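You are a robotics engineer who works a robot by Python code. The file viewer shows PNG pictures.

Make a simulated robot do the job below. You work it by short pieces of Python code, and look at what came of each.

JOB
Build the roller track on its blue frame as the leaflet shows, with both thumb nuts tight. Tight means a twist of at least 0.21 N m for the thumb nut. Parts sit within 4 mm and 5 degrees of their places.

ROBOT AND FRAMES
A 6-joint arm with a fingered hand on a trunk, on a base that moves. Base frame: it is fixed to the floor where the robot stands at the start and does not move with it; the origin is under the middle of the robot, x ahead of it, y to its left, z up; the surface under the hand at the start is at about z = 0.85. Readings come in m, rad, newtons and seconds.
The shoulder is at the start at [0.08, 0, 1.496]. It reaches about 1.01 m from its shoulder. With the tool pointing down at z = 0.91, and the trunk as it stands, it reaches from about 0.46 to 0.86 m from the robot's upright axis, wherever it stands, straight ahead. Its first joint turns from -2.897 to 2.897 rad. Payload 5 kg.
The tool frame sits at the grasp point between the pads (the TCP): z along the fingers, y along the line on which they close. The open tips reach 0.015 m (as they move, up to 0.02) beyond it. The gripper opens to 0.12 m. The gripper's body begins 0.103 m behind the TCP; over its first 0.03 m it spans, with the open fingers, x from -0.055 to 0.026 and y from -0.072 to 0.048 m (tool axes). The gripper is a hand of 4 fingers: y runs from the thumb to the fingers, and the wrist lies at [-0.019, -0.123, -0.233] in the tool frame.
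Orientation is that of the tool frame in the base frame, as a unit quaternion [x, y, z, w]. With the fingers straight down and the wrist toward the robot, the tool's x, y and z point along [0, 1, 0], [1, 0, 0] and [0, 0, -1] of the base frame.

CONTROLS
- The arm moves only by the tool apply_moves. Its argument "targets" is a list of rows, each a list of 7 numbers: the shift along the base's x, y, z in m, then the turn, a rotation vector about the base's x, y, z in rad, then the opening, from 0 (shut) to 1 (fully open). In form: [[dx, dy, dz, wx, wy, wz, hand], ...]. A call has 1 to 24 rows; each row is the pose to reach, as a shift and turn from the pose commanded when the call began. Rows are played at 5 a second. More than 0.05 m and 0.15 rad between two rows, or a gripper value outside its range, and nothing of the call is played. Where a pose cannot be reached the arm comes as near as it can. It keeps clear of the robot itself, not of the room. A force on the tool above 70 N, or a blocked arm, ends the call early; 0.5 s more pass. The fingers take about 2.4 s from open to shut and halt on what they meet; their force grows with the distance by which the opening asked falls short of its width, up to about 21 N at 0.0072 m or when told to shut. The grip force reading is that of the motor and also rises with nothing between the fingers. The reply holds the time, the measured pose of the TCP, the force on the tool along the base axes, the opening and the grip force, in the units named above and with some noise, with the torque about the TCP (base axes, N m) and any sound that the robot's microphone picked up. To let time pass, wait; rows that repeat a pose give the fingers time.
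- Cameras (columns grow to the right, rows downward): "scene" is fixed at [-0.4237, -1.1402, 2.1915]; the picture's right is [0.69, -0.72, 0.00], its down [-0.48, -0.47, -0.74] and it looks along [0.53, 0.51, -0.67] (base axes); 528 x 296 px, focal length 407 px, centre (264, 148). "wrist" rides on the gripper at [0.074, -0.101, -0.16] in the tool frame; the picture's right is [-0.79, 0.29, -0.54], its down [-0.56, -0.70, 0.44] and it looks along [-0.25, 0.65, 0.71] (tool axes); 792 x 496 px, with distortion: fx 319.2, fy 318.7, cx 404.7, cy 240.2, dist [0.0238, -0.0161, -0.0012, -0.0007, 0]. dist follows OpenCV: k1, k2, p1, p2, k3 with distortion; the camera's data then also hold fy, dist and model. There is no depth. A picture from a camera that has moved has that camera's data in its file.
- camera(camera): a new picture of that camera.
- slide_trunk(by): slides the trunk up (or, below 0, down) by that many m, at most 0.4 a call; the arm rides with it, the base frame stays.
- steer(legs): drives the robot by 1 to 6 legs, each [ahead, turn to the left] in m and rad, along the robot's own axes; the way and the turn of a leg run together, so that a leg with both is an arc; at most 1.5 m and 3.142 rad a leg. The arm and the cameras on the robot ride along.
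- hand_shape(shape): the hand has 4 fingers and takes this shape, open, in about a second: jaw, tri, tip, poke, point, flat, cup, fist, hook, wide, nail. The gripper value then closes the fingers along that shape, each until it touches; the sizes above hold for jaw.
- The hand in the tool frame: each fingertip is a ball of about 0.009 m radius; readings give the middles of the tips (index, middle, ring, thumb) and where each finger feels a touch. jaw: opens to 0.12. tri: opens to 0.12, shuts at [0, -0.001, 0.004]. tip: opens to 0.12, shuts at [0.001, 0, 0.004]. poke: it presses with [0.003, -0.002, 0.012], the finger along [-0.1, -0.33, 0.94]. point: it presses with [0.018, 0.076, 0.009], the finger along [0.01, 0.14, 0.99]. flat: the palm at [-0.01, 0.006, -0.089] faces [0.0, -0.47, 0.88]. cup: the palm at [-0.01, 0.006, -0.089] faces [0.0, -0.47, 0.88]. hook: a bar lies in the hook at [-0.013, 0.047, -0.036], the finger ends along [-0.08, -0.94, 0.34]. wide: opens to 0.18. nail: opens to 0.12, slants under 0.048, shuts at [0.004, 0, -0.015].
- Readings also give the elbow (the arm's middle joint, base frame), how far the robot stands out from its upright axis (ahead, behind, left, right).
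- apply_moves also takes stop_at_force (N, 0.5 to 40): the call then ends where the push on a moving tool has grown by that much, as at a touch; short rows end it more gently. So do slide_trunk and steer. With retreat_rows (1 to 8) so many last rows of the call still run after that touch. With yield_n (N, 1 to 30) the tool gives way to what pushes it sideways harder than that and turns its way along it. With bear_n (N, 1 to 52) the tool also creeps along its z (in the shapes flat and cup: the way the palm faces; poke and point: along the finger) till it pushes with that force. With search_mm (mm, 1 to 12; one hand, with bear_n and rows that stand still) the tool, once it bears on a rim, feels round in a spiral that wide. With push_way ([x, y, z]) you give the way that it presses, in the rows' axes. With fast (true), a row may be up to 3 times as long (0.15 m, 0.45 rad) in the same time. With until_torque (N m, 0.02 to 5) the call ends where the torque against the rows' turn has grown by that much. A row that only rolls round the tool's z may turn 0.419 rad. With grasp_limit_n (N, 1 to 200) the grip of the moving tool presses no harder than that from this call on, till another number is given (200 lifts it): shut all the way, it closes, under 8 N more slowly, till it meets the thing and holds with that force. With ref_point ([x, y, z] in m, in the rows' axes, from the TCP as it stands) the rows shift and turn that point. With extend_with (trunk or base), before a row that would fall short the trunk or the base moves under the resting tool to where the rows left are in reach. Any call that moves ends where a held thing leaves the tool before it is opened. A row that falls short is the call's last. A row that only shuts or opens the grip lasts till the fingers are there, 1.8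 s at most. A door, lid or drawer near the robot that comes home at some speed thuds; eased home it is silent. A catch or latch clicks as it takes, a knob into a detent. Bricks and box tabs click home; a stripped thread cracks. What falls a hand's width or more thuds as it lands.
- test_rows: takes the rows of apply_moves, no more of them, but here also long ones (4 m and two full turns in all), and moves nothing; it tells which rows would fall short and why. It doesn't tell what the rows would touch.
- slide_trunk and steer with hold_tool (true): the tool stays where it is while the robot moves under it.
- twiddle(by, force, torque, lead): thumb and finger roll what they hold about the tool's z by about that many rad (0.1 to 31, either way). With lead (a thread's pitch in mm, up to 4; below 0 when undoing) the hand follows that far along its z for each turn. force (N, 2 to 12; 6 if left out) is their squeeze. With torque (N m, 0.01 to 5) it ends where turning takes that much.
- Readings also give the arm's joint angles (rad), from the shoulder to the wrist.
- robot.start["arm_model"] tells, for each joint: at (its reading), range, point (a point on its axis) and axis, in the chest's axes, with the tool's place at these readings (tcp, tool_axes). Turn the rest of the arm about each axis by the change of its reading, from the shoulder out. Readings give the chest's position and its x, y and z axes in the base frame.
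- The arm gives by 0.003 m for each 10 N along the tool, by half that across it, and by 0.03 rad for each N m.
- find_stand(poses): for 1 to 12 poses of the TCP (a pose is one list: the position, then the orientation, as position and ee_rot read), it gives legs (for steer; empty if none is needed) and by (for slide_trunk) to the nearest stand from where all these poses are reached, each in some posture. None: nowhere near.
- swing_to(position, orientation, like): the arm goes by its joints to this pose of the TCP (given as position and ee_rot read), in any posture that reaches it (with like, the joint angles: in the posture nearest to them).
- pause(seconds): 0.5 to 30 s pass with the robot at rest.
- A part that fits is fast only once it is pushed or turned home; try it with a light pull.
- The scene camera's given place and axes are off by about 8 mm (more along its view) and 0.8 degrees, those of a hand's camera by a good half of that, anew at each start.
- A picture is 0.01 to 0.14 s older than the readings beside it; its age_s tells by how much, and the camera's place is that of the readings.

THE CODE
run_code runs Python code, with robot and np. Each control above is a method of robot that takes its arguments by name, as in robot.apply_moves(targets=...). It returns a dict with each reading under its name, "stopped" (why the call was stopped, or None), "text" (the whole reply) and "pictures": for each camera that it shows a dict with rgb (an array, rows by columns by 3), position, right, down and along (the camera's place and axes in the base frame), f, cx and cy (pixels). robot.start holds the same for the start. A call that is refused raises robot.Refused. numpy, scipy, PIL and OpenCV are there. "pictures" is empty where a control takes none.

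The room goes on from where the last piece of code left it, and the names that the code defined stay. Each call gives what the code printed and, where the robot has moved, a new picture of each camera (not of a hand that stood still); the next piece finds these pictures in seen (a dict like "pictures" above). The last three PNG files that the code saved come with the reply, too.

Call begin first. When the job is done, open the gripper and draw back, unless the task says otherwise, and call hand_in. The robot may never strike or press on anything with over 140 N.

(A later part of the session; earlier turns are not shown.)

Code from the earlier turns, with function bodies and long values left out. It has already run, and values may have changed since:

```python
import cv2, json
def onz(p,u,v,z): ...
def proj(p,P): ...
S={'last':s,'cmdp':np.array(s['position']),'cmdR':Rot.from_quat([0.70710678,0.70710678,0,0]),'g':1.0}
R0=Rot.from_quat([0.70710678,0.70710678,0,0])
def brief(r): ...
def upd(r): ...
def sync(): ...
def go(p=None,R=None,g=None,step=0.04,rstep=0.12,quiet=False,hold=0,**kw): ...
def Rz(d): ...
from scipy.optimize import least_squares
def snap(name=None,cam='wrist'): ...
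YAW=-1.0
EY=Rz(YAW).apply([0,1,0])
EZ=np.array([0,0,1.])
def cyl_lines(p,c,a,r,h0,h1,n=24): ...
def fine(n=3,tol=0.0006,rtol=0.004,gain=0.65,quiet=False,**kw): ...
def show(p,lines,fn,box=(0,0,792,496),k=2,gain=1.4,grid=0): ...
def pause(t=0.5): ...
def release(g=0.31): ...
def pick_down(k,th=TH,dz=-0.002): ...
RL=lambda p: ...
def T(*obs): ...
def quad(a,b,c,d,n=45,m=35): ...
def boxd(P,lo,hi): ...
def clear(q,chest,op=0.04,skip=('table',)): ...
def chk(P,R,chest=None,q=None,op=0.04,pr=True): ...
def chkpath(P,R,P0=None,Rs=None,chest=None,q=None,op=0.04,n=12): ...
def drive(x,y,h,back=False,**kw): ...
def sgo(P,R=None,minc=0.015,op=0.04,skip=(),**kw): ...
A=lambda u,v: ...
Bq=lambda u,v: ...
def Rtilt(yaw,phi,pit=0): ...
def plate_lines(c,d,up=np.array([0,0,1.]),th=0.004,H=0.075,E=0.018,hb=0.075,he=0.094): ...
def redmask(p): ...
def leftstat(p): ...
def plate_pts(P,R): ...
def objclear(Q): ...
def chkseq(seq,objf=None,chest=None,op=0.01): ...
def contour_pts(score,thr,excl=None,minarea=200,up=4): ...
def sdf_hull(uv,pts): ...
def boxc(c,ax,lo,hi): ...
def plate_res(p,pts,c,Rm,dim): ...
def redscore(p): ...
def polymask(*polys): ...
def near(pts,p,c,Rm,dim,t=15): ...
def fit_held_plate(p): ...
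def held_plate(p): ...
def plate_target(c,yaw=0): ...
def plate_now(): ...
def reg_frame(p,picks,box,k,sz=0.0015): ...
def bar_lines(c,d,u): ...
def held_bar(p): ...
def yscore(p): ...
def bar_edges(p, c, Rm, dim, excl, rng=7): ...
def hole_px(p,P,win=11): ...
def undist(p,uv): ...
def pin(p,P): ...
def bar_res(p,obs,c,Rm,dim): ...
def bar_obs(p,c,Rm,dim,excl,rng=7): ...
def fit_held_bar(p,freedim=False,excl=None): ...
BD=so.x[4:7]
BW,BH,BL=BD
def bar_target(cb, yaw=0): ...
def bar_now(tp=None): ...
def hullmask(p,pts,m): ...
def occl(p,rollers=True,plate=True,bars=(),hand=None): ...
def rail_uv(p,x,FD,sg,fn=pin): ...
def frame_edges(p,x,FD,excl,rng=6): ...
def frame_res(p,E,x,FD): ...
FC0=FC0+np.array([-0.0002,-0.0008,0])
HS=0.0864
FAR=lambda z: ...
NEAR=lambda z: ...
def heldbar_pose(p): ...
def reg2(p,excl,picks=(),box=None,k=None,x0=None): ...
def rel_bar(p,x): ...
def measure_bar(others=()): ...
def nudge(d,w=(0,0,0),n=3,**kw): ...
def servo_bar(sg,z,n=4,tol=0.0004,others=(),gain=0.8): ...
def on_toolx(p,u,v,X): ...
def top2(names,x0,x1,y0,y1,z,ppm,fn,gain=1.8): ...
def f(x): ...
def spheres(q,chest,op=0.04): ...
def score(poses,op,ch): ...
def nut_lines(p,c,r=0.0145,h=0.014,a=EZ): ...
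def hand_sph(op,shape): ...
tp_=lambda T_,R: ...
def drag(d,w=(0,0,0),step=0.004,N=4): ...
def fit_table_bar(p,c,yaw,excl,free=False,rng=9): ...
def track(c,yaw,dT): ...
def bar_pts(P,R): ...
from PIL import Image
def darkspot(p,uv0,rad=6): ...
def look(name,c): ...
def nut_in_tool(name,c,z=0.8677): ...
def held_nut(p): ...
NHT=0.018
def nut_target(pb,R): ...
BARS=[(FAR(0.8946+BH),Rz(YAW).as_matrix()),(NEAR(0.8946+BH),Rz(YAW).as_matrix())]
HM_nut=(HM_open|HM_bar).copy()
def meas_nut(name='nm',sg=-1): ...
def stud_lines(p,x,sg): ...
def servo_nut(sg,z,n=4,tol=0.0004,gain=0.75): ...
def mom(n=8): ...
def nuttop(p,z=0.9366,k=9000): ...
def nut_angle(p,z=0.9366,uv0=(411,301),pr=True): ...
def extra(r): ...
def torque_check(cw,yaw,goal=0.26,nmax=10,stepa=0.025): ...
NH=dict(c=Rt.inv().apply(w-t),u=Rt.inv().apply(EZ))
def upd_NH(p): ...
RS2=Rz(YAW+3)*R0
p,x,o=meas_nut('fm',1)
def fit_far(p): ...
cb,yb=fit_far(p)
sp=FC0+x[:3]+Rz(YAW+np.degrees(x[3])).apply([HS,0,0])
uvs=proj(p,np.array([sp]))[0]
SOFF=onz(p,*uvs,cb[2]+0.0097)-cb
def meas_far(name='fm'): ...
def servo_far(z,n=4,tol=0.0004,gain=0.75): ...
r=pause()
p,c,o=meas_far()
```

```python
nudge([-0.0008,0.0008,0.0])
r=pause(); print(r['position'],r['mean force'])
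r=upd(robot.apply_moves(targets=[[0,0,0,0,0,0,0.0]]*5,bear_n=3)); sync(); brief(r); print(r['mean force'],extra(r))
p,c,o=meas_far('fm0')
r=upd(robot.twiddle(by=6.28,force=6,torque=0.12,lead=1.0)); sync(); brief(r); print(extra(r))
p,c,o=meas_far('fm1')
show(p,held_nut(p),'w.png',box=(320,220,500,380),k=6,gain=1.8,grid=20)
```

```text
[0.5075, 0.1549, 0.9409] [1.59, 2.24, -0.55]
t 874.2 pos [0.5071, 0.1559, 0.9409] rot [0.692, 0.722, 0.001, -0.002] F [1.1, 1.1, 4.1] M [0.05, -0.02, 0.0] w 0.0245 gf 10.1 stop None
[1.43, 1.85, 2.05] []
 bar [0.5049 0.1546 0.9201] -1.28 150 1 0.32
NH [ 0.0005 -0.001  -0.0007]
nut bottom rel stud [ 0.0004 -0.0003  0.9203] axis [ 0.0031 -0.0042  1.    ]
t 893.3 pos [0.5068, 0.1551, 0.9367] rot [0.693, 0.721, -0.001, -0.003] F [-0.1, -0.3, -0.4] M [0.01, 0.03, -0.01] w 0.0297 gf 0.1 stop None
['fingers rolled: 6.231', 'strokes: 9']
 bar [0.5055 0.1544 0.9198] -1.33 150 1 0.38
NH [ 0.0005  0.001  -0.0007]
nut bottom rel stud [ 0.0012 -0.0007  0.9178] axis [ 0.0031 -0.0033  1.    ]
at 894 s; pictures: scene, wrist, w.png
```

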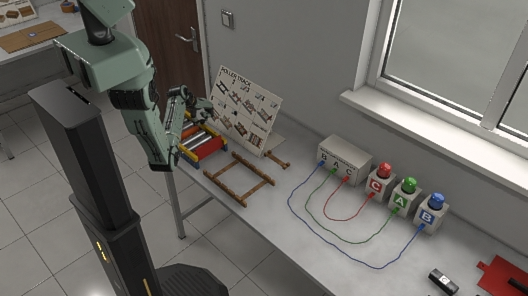

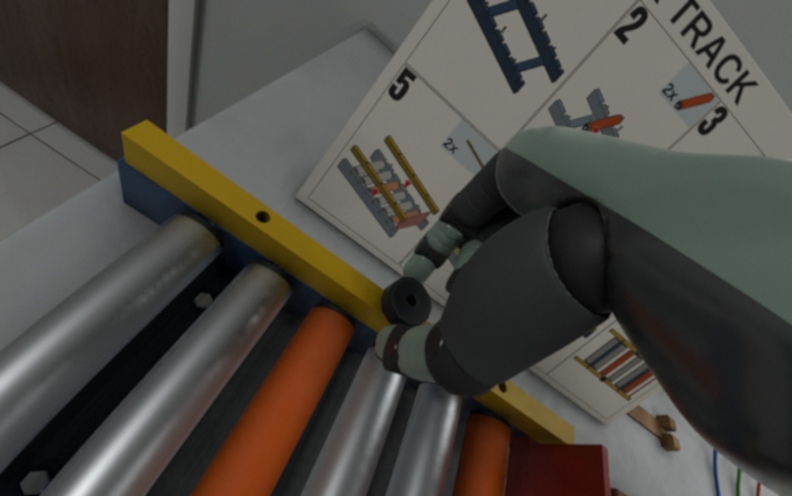

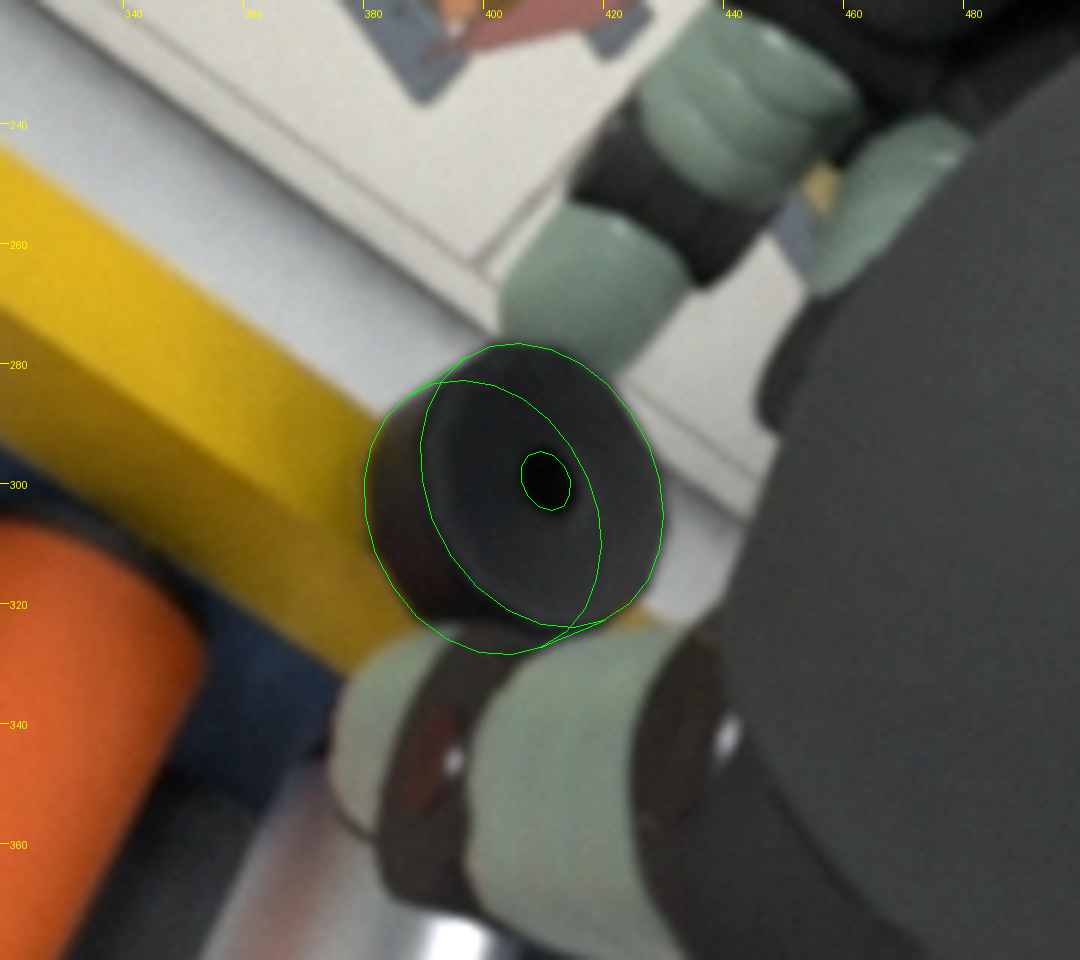

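```python
S['g']=0.26
nudge([0,0,0.0012])
r=upd(robot.twiddle(by=18.8,force=6,torque=0.12,lead=1.0)); sync(); brief(r); print(extra(r))
p,c,o=meas_far('fm2'); a,cw=nut_angle(p)
show(p,held_nut(p),'w.png',box=(320,220,500,380),k=6,gain=1.8,grid=20)
```

```text
t 948.9 pos [0.5077, 0.1559, 0.9349] rot [0.594, 0.804, 0.001, -0.004] F [0.6, -0.4, 0.3] M [0.01, -0.05, -0.01] w 0.0301 gf 0.0 stop the twist at the wrist rose to the torque asked for
['fingers rolled: 12.881', 'strokes: 19', 'stopped: the twist at the wrist rose to the torque asked for']
 bar [0.5063 0.1546 0.92  ] -1.37 144 2 0.37
NH [ 0.0018 -0.001  -0.0007]
nut bottom rel stud [ 0.0008 -0.0005  0.9158] axis [ 0.0053 -0.007   1.    ]
flat normal yaw [-12.21   0.3    0.08  14.44  11.13] score 0.514 centre [0.5067 0.1553 0.9366]
at 949 s; pictures: scene, wrist, w.png
```

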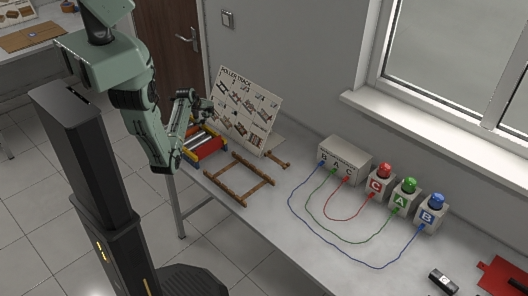

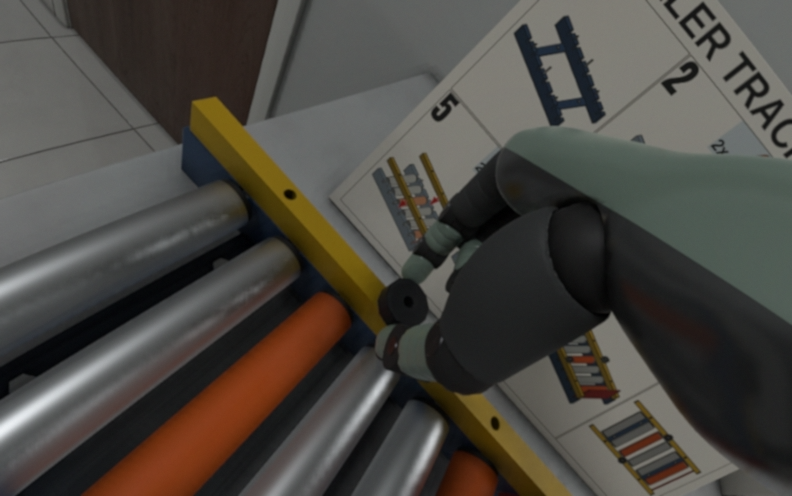

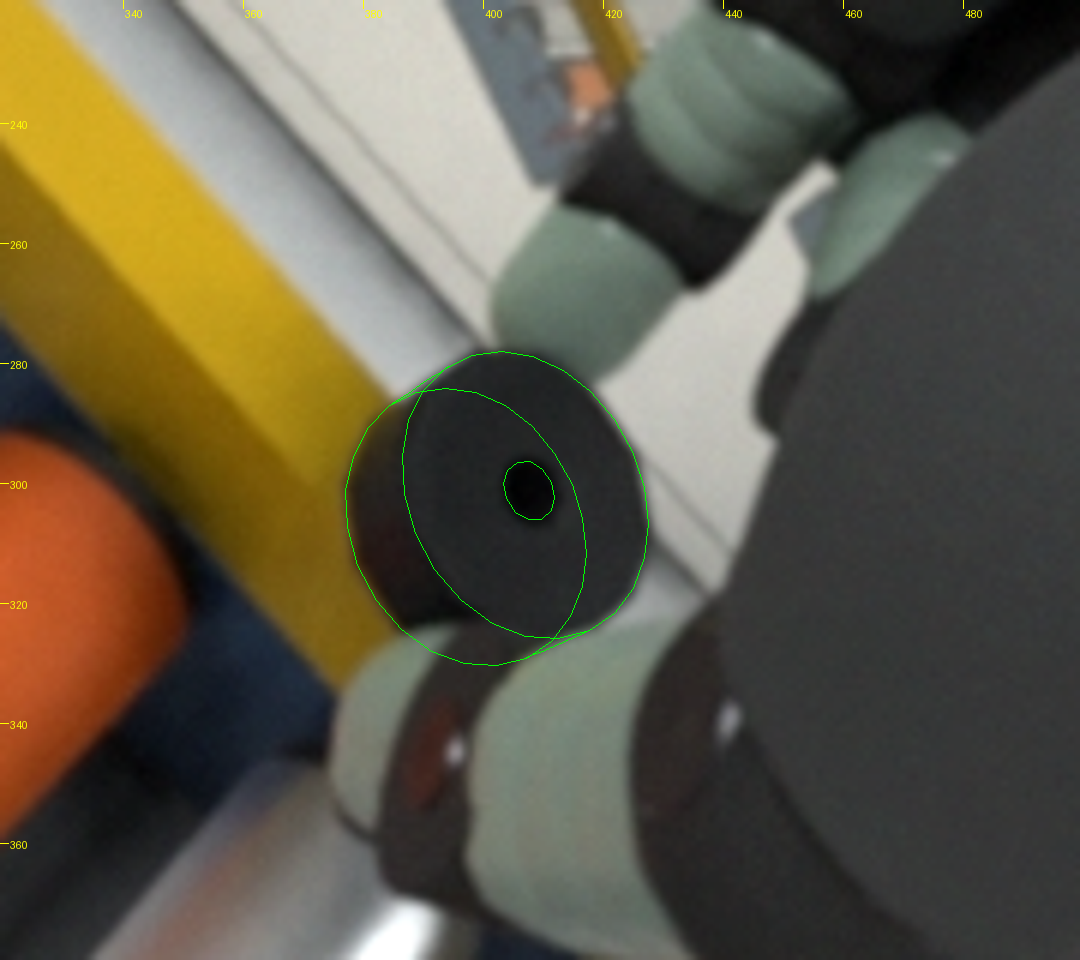

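```python
go(g=0.36,hold=1)
torque_check(cw,a+30,goal=0.27,nmax=16)
pause(); p=snap('fm3'); a2,cw=nut_angle(p)
```

```text
t 950.5 pos [0.5077, 0.1559, 0.9349] rot [0.594, 0.804, 0.001, -0.004] F [0.7, 1.0, 0.2] M [0.0, -0.01, 0.0] w 0.04 gf 0.0 stop None
fine [0.5078 0.1544 0.9355] err [ 0.001  -0.0006 -0.0003] [-0.0004  0.0028 -0.0039]
t 954.2 pos [0.5059, 0.1537, 0.9353] rot [0.592, 0.806, 0.0, 0.0] F [0.3, -2.2, -0.1] M [0.0, 0.0, -0.07] w 0.0214 gf 20.7 stop None
  > touch: [[0.0028, 0.0145, 0.0046], -, -, [0.0017, -0.0139, 0.0033]]
[[0.004, 0.019, 0.0051], [-0.0114, -0.0044, -0.0676], [-0.0326, -0.0088, -0.0754], [0.0008, -0.0213, 0.0035]] []
gripped [-0.02   -0.0367 -0.08  ] [ 1.68   -2.38    0.1967]
0 turn -0.014 [-0.03, 0.03, 0.17] 0.057 [3.29, -3.19, -0.01] [0.0016, 0.0204, 0.0047] [0.0008, -0.0213, 0.0035] []
1 turn -0.039 [0.14, 0.16, 0.16] 0.153 [2.2, -2.14, -0.17] [0.0008, 0.0203, 0.0051] [-0.0004, -0.0206, 0.0026] []
2 turn -0.064 [0.2, 0.22, 0.24] 0.22 [2.85, -1.91, -0.04] [0.0008, 0.0203, 0.0051] [-0.0004, -0.0206, 0.0026] []
3 turn -0.084 [0.24, 0.24, 0.21] 0.23 [3.9, -0.36, -0.36] [0.0008, 0.0203, 0.0051] [-0.0004, -0.0206, 0.0026] []
4 turn -0.114 [0.25, 0.27, 0.26] 0.26 [2.51, -1.64, 0.2] [0.0008, 0.0203, 0.0051] [-0.0004, -0.0206, 0.0026] []
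5 turn -0.134 [0.24, 0.27, 0.22] 0.243 [2.81, -2.01, 0.15] [0.0008, 0.0203, 0.0051] [-0.0004, -0.0206, 0.0026] []
6 turn -0.161 [0.24, 0.27, 0.25] 0.253 [2.89, -2.51, 0.03] [0.0008, 0.0203, 0.0051] [-0.0004, -0.0206, 0.0026] []
7 turn -0.189 [0.25, 0.26, 0.29] 0.267 [2.48, -2.0, 0.03] [0.0008, 0.0203, 0.0051] [-0.0004, -0.0206, 0.0026] []
8 turn -0.213 [0.26, 0.26, 0.26] 0.26 [1.88, -2.45, -0.29] [0.0008, 0.0203, 0.0051] [-0.0004, -0.0206, 0.0026] []
9 turn -0.233 [0.24, 0.29, 0.28] 0.27 [2.3, -2.1, -0.23] [0.0008, 0.0203, 0.0051] [-0.0004, -0.0206, 0.0026] []
10 turn -0.26 [0.26, 0.31, 0.29] 0.287 [2.82, -2.3, 0.1] [0.0008, 0.0203, 0.0051] [-0.0004, -0.0206, 0.0026] []
held [ 0.0083 -0.0583  0.26  ] [0.0044 0.0064 0.0041] [ 2.825  -2.145   0.1267]
t 976.8 pos [0.5054, 0.1567, 0.9373] rot [0.694, 0.72, 0.0, 0.002] F [0.0, 0.5, 1.0] M [0.03, 0.0, -0.01] w 0.0433 gf 0.1 stop None
[]
flat normal yaw [ 6.37  0.07 -0.22 14.56 10.85] score 0.537 centre [0.5062 0.1549 0.9366]
at 977 s; pictures: scene, wrist
```

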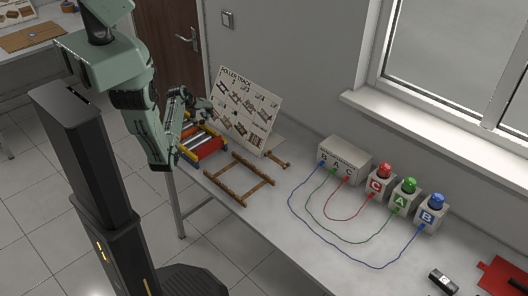

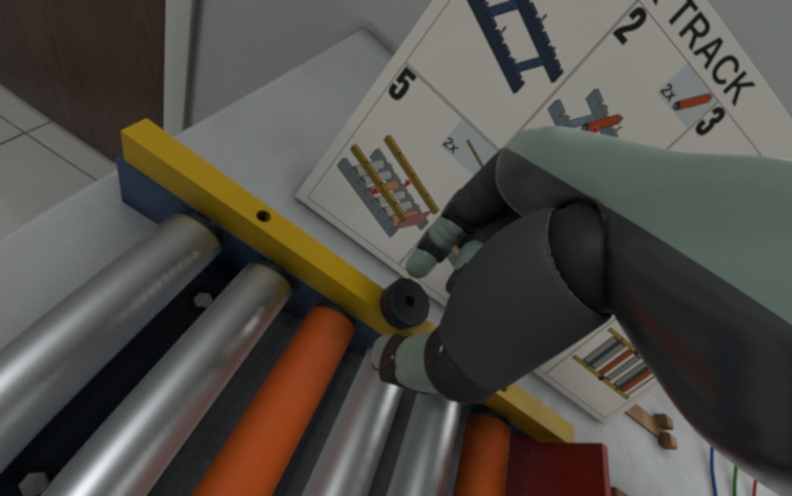

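```python
torque_check(cw,a2+3,goal=0.305,nmax=14)
pause(); p=snap('fm4'); a3,cw=nut_angle(p)
```

```text
fine [0.5063 0.1554 0.934 ] err [ 0.      0.0008 -0.0018] [ 0.002  -0.0069 -0.0007]
t 981.7 pos [0.5077, 0.1545, 0.9356] rot [0.649, 0.761, 0.003, 0.003] F [3.0, 0.6, 0.0] M [0.0, -0.07, -0.04] w 0.0187 gf 21.1 stop None
  > touch: [[0.0019, 0.0119, 0.0064], -, -, [0.0006, -0.0157, 0.0022]]
[[0.0035, 0.0178, 0.0061], [-0.0113, -0.0047, -0.0658], [-0.0321, -0.0069, -0.0739], [0.0004, -0.0229, 0.0032]] []
gripped [-0.0167 -0.0833 -0.0833] [ 2.6033 -0.9267  0.4833]
0 turn -0.016 [0.04, -0.01, 0.02] 0.017 [3.15, -0.5, 2.31] [0.0035, 0.0178, 0.0061] [0.0015, -0.0222, 0.0029] []
1 turn -0.038 [0.05, 0.16, 0.12] 0.11 [3.49, 2.49, -0.09] [0.002, 0.017, 0.0045] [0.0002, -0.0234, 0.0025] []
2 turn -0.061 [0.14, 0.17, 0.18] 0.163 [3.76, 2.23, 0.07] [0.002, 0.017, 0.0045] [0.0002, -0.0234, 0.0025] []
3 turn -0.086 [0.18, 0.2, 0.2] 0.193 [3.21, 2.54, -0.18] [0.002, 0.017, 0.0045] [0.0002, -0.0234, 0.0025] []
4 turn -0.113 [0.26, 0.29, 0.27] 0.273 [3.01, 1.43, 1.4] [0.001, 0.0181, 0.0052] [-0.002, -0.0222, 0.0033] []
5 turn -0.139 [0.26, 0.28, 0.28] 0.273 [5.11, 1.63, 0.33] [0.001, 0.0181, 0.0052] [-0.0015, -0.0213, 0.003] []
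6 turn -0.159 [0.3, 0.26, 0.24] 0.267 [4.02, 1.86, 1.35] [0.001, 0.0181, 0.0052] [-0.0002, -0.0219, 0.0027] []
7 turn -0.187 [0.32, 0.29, 0.27] 0.293 [3.47, 1.8, 0.32] [0.001, 0.0181, 0.0052] [-0.0001, -0.0231, 0.0036] []
8 turn -0.209 [0.29, 0.32, 0.27] 0.293 [2.51, 1.66, 0.31] [0.001, 0.0181, 0.0052] [-0.0001, -0.0231, 0.0036] []
9 turn -0.234 [0.32, 0.28, 0.26] 0.287 [1.97, 1.3, 0.38] [0.001, 0.0181, 0.0052] [-0.0001, -0.0231, 0.0036] []
10 turn -0.259 [0.28, 0.28, 0.29] 0.283 [2.8, 0.99, 0.24] [0.001, 0.0181, 0.0052] [-0.0001, -0.0231, 0.0036] []
11 turn -0.29 [0.29, 0.28, 0.29] 0.287 [2.41, 0.96, 0.7] [0.001, 0.0181, 0.0052] [-0.0001, -0.0231, 0.0036] []
12 turn -0.307 [0.29, 0.29, 0.33] 0.303 [2.53, 1.4, 0.4] [0.001, 0.0181, 0.0052] [-0.0001, -0.0231, 0.0036] []
13 turn -0.335 [0.28, 0.33, 0.33] 0.313 [2.87, 1.54, 0.44] [0.001, 0.0181, 0.0052] [-0.0001, -0.0231, 0.0036] []
held [ 0.025  -0.0567  0.31  ] [0.0084 0.0093 0.0062] [2.855  1.8817 0.4567]
t 1008.7 pos [0.5067, 0.153, 0.9361] rot [0.769, 0.639, 0.002, 0.002] F [0.5, 0.1, -0.1] M [0.01, 0.01, -0.01] w 0.0452 gf 0.1 stop None
[]
flat normal yaw [-5.93  0.02 -0.29 14.63 10.96] score 0.536 centre [0.5069 0.1549 0.9366]
at 1009 s; pictures: scene, wrist
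```

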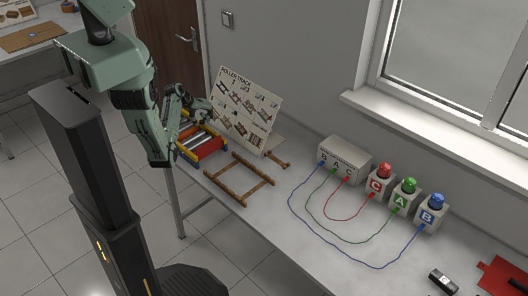

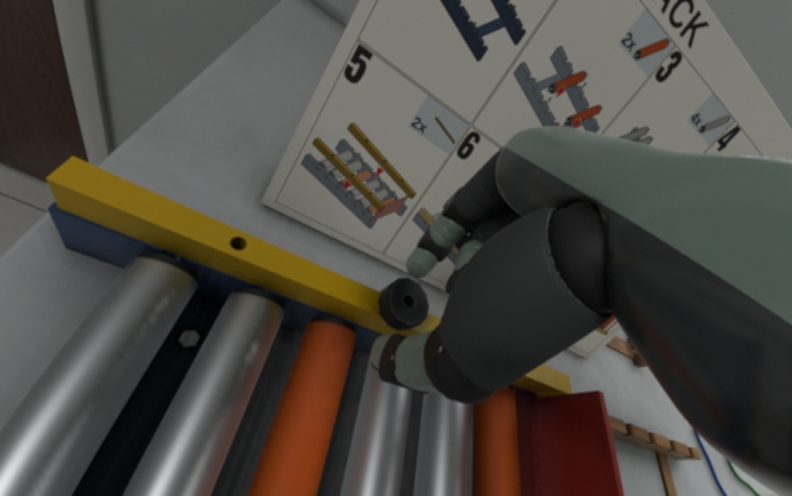

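```python
go(S['cmdp']+[0,0,0.05],step=0.01,stop_at_force=3)
sgo([0.50,0.08,1.04],Rz(0)*R0,step=0.03)
r=upd(robot.steer(legs=[[-0.2,0]])); print(r['stopped']); r=pause(); sync(); print(r['robot x, y, heading'],r['position'])
sgo([0.36,0.02,1.06],Rz(-5)*R0,step=0.03)
pause(); p=snap('fin1')
x,E0=reg2(p,occl(p,bars=BARS,hand=HM_nut))
L=bar_lines(NEAR(0.8946+BH)+x[:3],EY,EZ)+bar_lines(FAR(0.8946+BH)+x[:3],EY,EZ)+nut_lines(p,NEAR(0.9256)+x[:3],h=0.011)+nut_lines(p,FAR(0.9256)+x[:3],h=0.011)
show(p,L,'w.png',box=(80,60,560,420),k=3,gain=1.4)
show(p,[],'w2.png',box=(0,0,792,496),k=2,gain=1.4)
```

```text
t 1011.7 pos [0.5064, 0.1548, 0.9837] rot [0.769, 0.639, 0.002, 0.002] F [0.7, -0.6, 0.4] M [0.0, 0.0, 0.01] w 0.0452 gf 0.1 stop None
 DEV [-0.0003  0.0018 -0.0024] [0. 0. 0.]
  chk err 0 marg 0.357 {}
t 1013.1 pos [0.4994, 0.0847, 1.0384] rot [0.707, 0.707, 0.001, 0.0] F [0.2, 0.5, -0.2] M [-0.02, -0.03, -0.01] w 0.0452 gf 0.0 stop None
 DEV [-0.0006  0.0047 -0.0016] [ 0.0014 -0.0014  0.    ]
None
[-0.2378, -0.1717, 0.018] [0.2966, 0.0809, 1.0387]
  chk err 0.0001 marg 0.353 {}
t 1016.7 pos [0.3599, 0.0198, 1.0595] rot [0.737, 0.676, -0.001, -0.001] F [-0.9, -0.4, -0.1] M [-0.03, -0.06, 0.04] w 0.0451 gf 0.0 stop None
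frame [-0.0007  0.0009  0.0007 -0.0006] sd [0.0001 0.0003 0.0007 0.0009] {-1: 65, 1: 13} rms 0.28
at 1017 s; pictures: scene, wrist, w.png, w2.png
```

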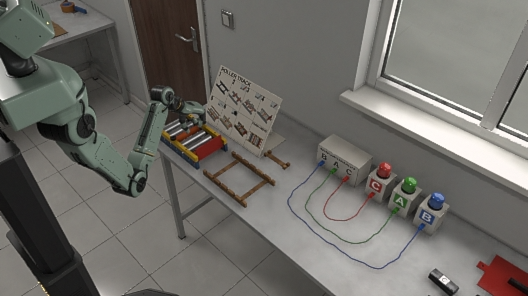

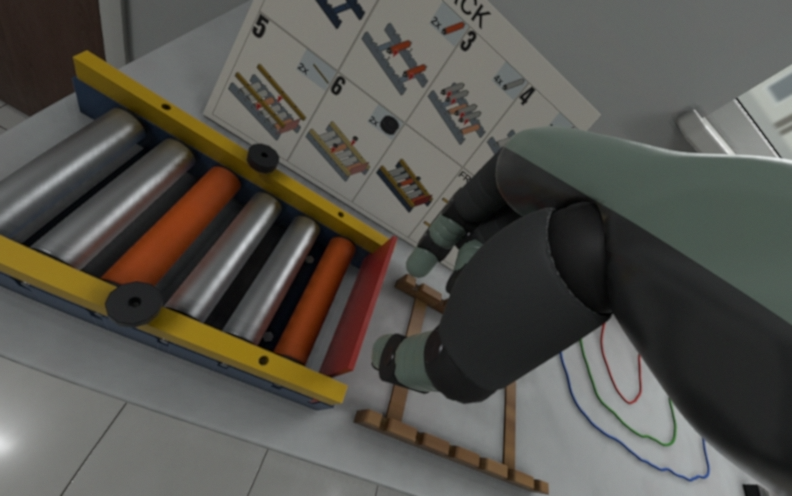

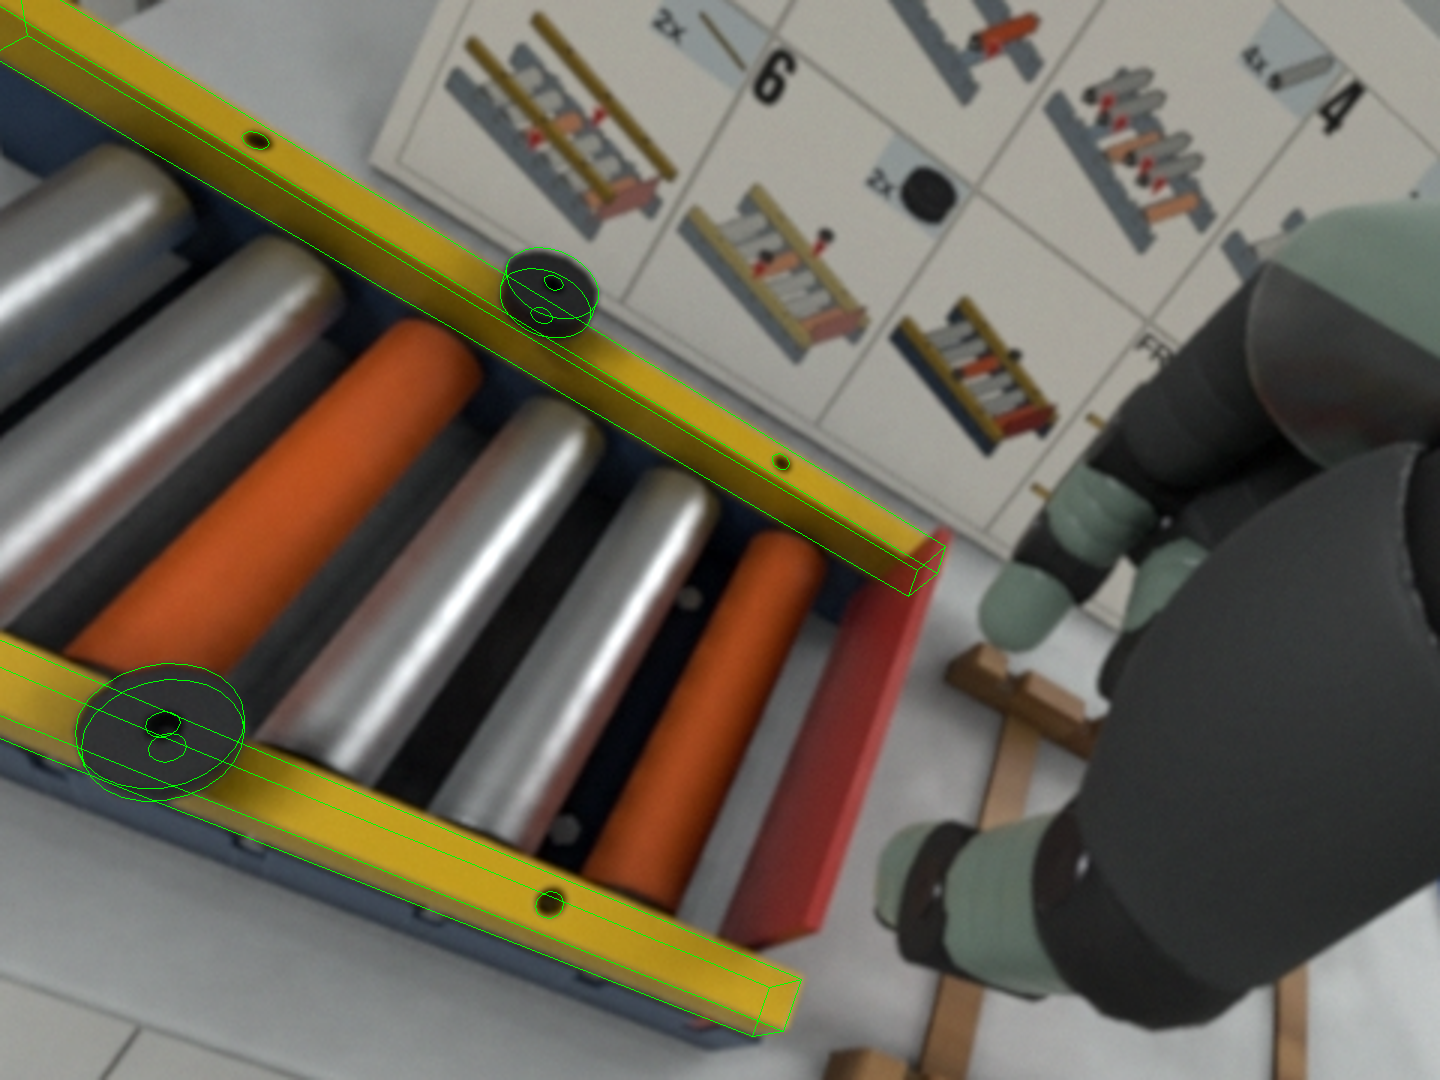

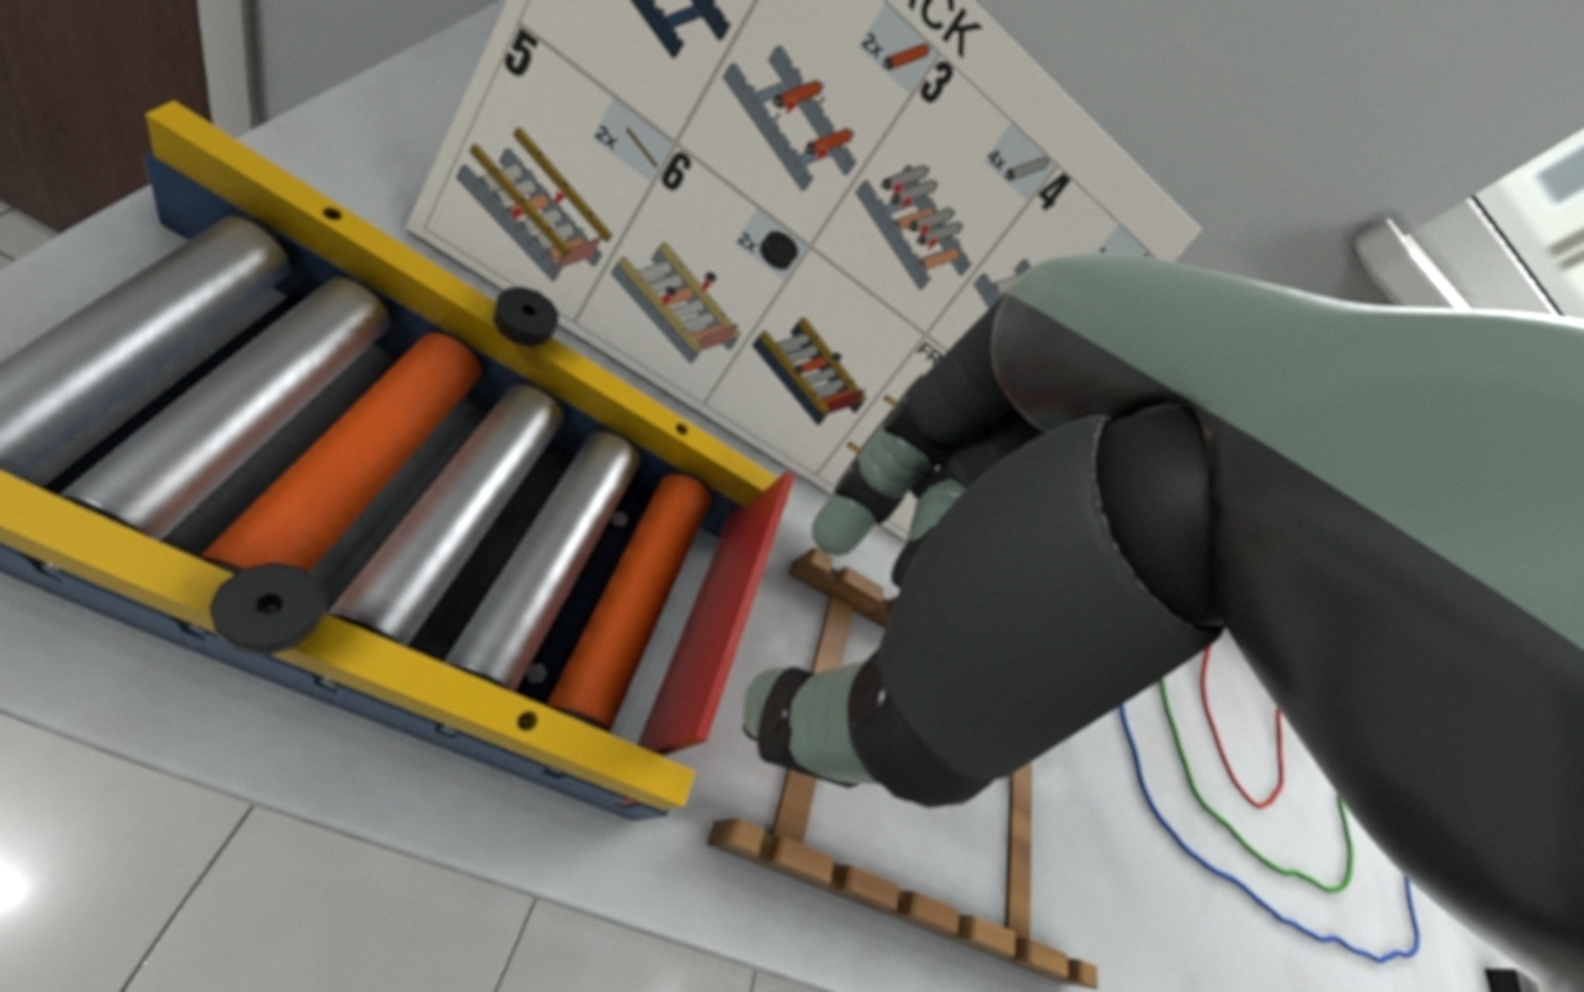

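```python
nut_angle(p,0.9366,proj(p,np.array([NEAR(0.9366)]))[0]); nut_angle(p,0.9366,proj(p,np.array([FAR(0.9366)]))[0])
sgo([0.25,0.06,1.06],Rz(0)*R0,step=0.03)
go(g=1.0,hold=2)
r=upd(robot.steer(legs=[[-0.12,0]])); print(r['stopped']); r=pause(1.0); sync(); print(r['text'])
p=snap('fin2'); show(p,[],'w.png',box=(100,0,600,330),k=3,gain=1.4)
ps=robot.camera(camera='scene')['pictures']['scene']
W=Image.new('RGB',(1056,1184)); W.paste(Image.fromarray(robot.start['pictures']['scene']['rgb']).resize((1056,592),Image.BICUBIC),(0,0)); W.paste(Image.fromarray(ps['rgb']).resize((1056,592),Image.BICUBIC),(0,592)); W.save('s.png')
```

```text
flat normal yaw [-13.18  -0.13  -0.21  14.82   9.9 ] score 0.34 centre [0.334  0.1588 0.9366]
flat normal yaw [-6.99 -0.48 -0.06 14.26 10.39] score 0.561 centre [0.5058 0.1557 0.9366]
  chk err 0 marg 0.26 {}
t 1019.0 pos [0.248, 0.062, 1.061] rot [0.708, 0.707, -0.001, 0.0] F [-0.1, 0.3, 0.1] M [0.02, -0.02, -0.01] w 0.0451 gf 0.1 stop None
t 1025.3 pos [0.2485, 0.0615, 1.0609] rot [0.708, 0.707, -0.001, 0.0] F [-0.6, -0.2, -0.6] M [0.01, 0.0, -0.01] w 0.1128 gf 0.0 stop None
None
clock: 1028.0
position: [0.1277, 0.0578, 1.061]
ee_rot: [0.708, 0.707, -0.001, 0.0]
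contact_force: [-0.4, -0.1, 0.3]
mean force: [-0.01, 0.23, -0.27]
moment: [-0.01, 0.0, 0.0]
width: 0.1128
grip_force: 0.1
shape: tip
fingertips: [[0.0, 0.0669, 0.0036], [-0.0121, -0.0036, -0.0559], [-0.0329, -0.0086, -0.0656], [-0.0001, -0.0686, 0.0022]]
joint angles: [-0.616, 0.101, 0.0, 2.208, -0.37, -1.754, 0.463]
elbow: [-0.2184, -0.1238, 1.0963]
trunk travel left (down, up): [-0.774, 0.066]
robot x, y, heading: [-0.3604, -0.1748, 0.02]
stands out: [0.573, 0.296, 0.338, 0.338]
chest position: [-0.3614, -0.1736, 1.4958]
chest axes: [[0.9998, 0.0174, 0.0002], [-0.0174, 0.9998, -0.0001], [-0.0002, 0.0001, 1.0]]
at 1029 s; pictures: scene, wrist, w.png, s.png
```

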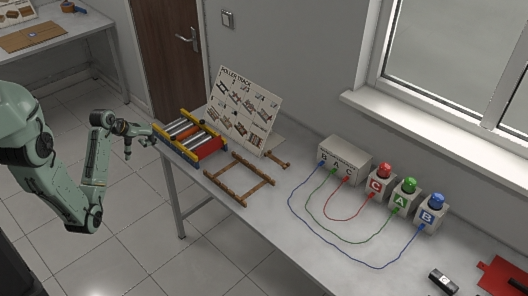

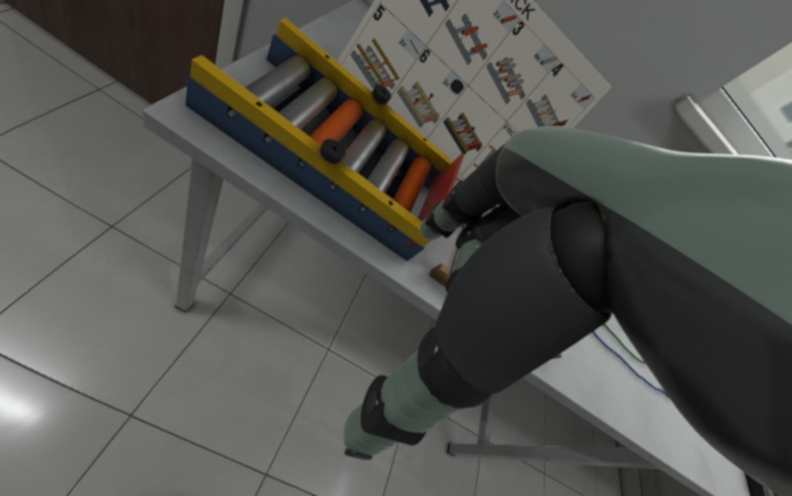

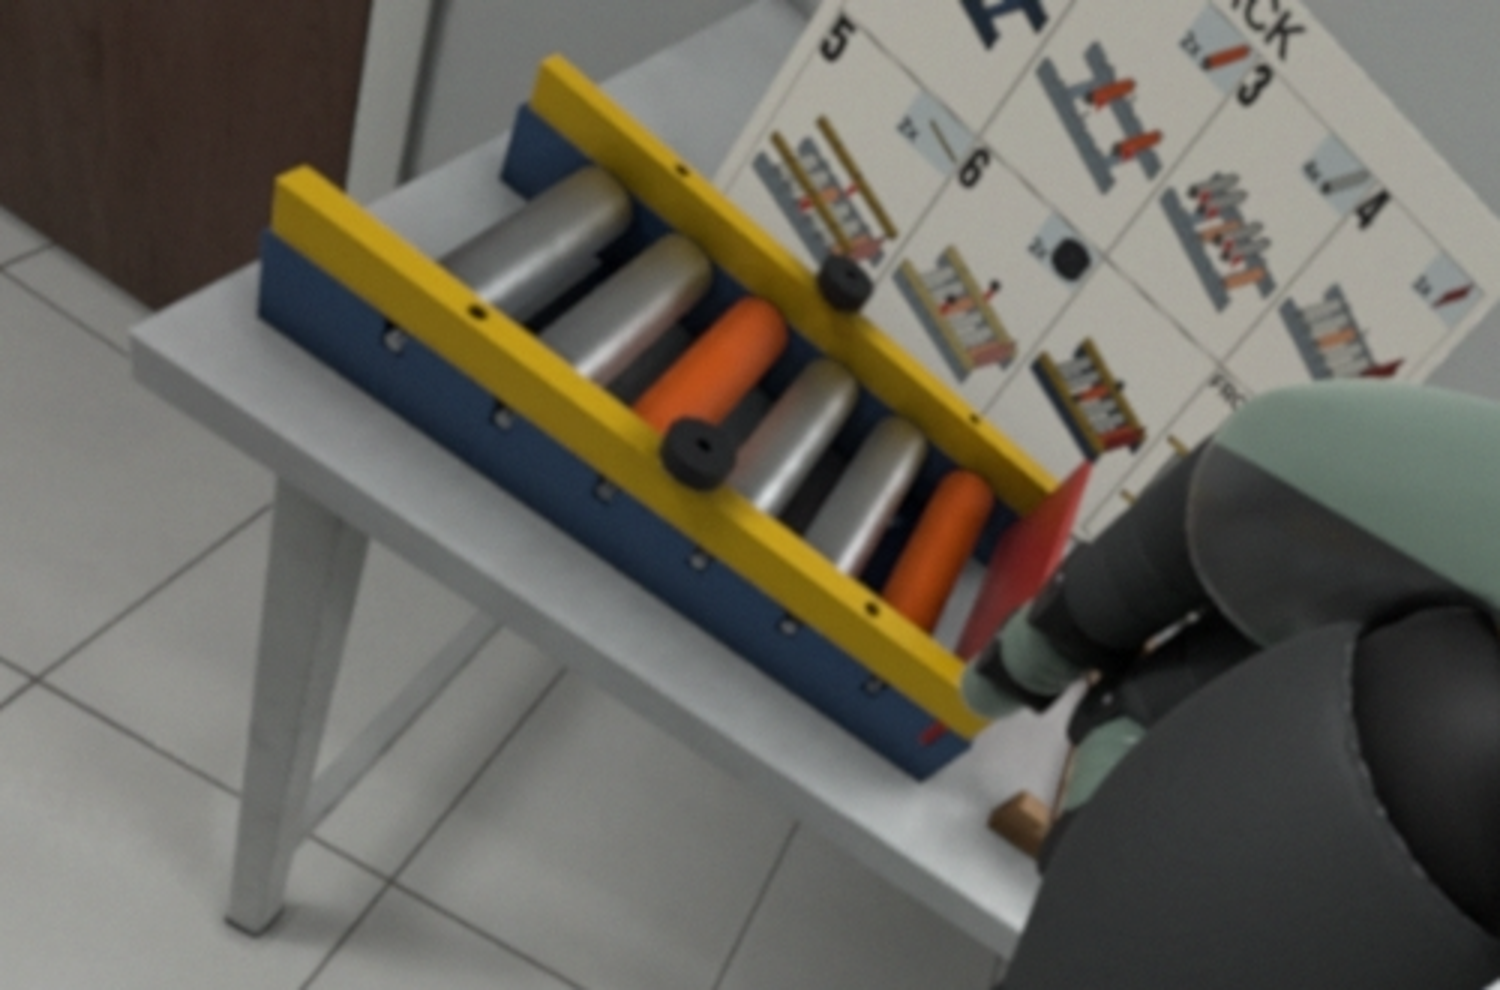

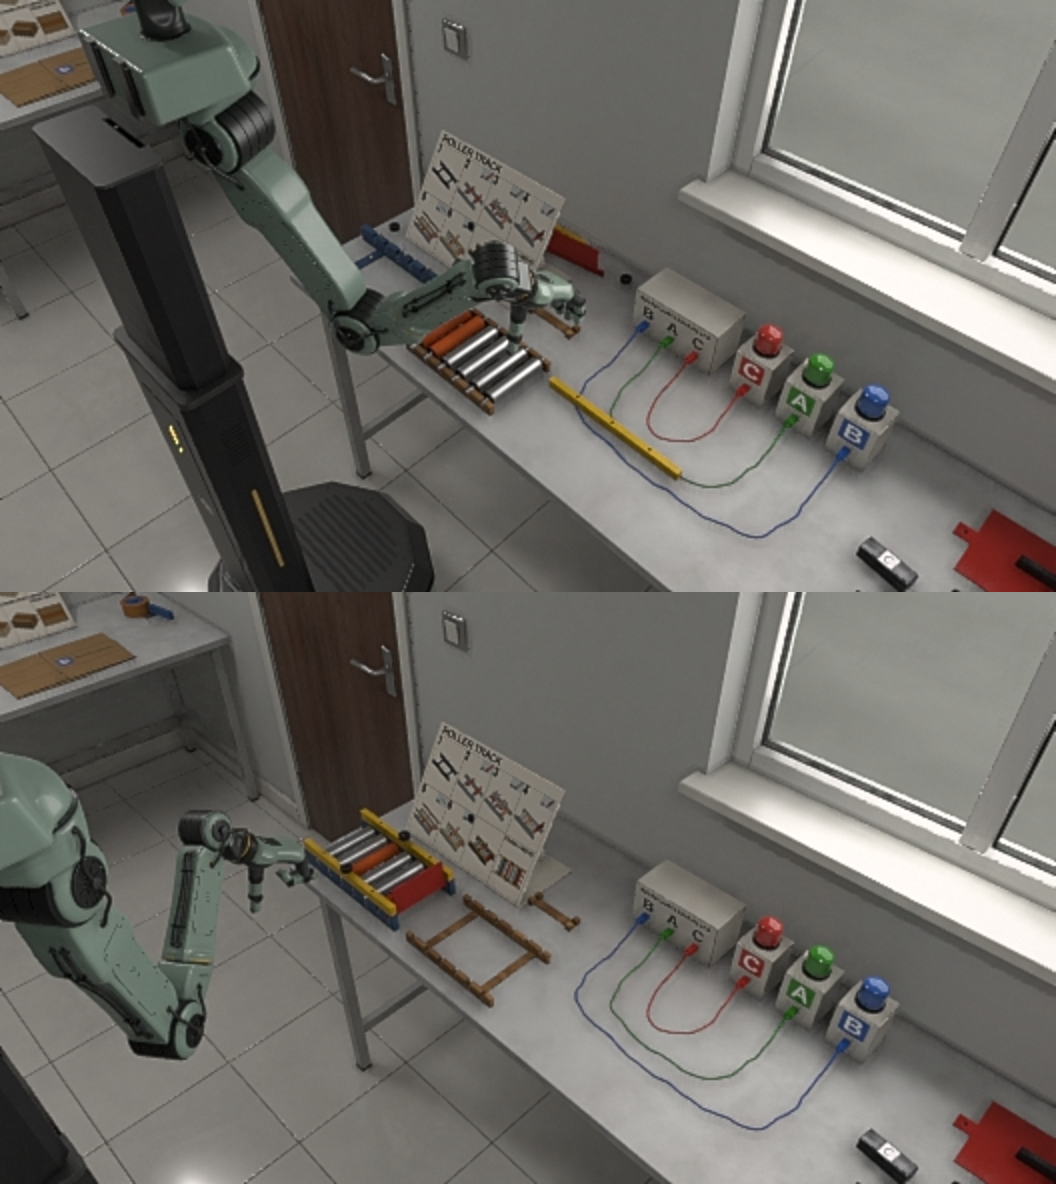

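Request:
hand_in()

```text
Handed in.
```

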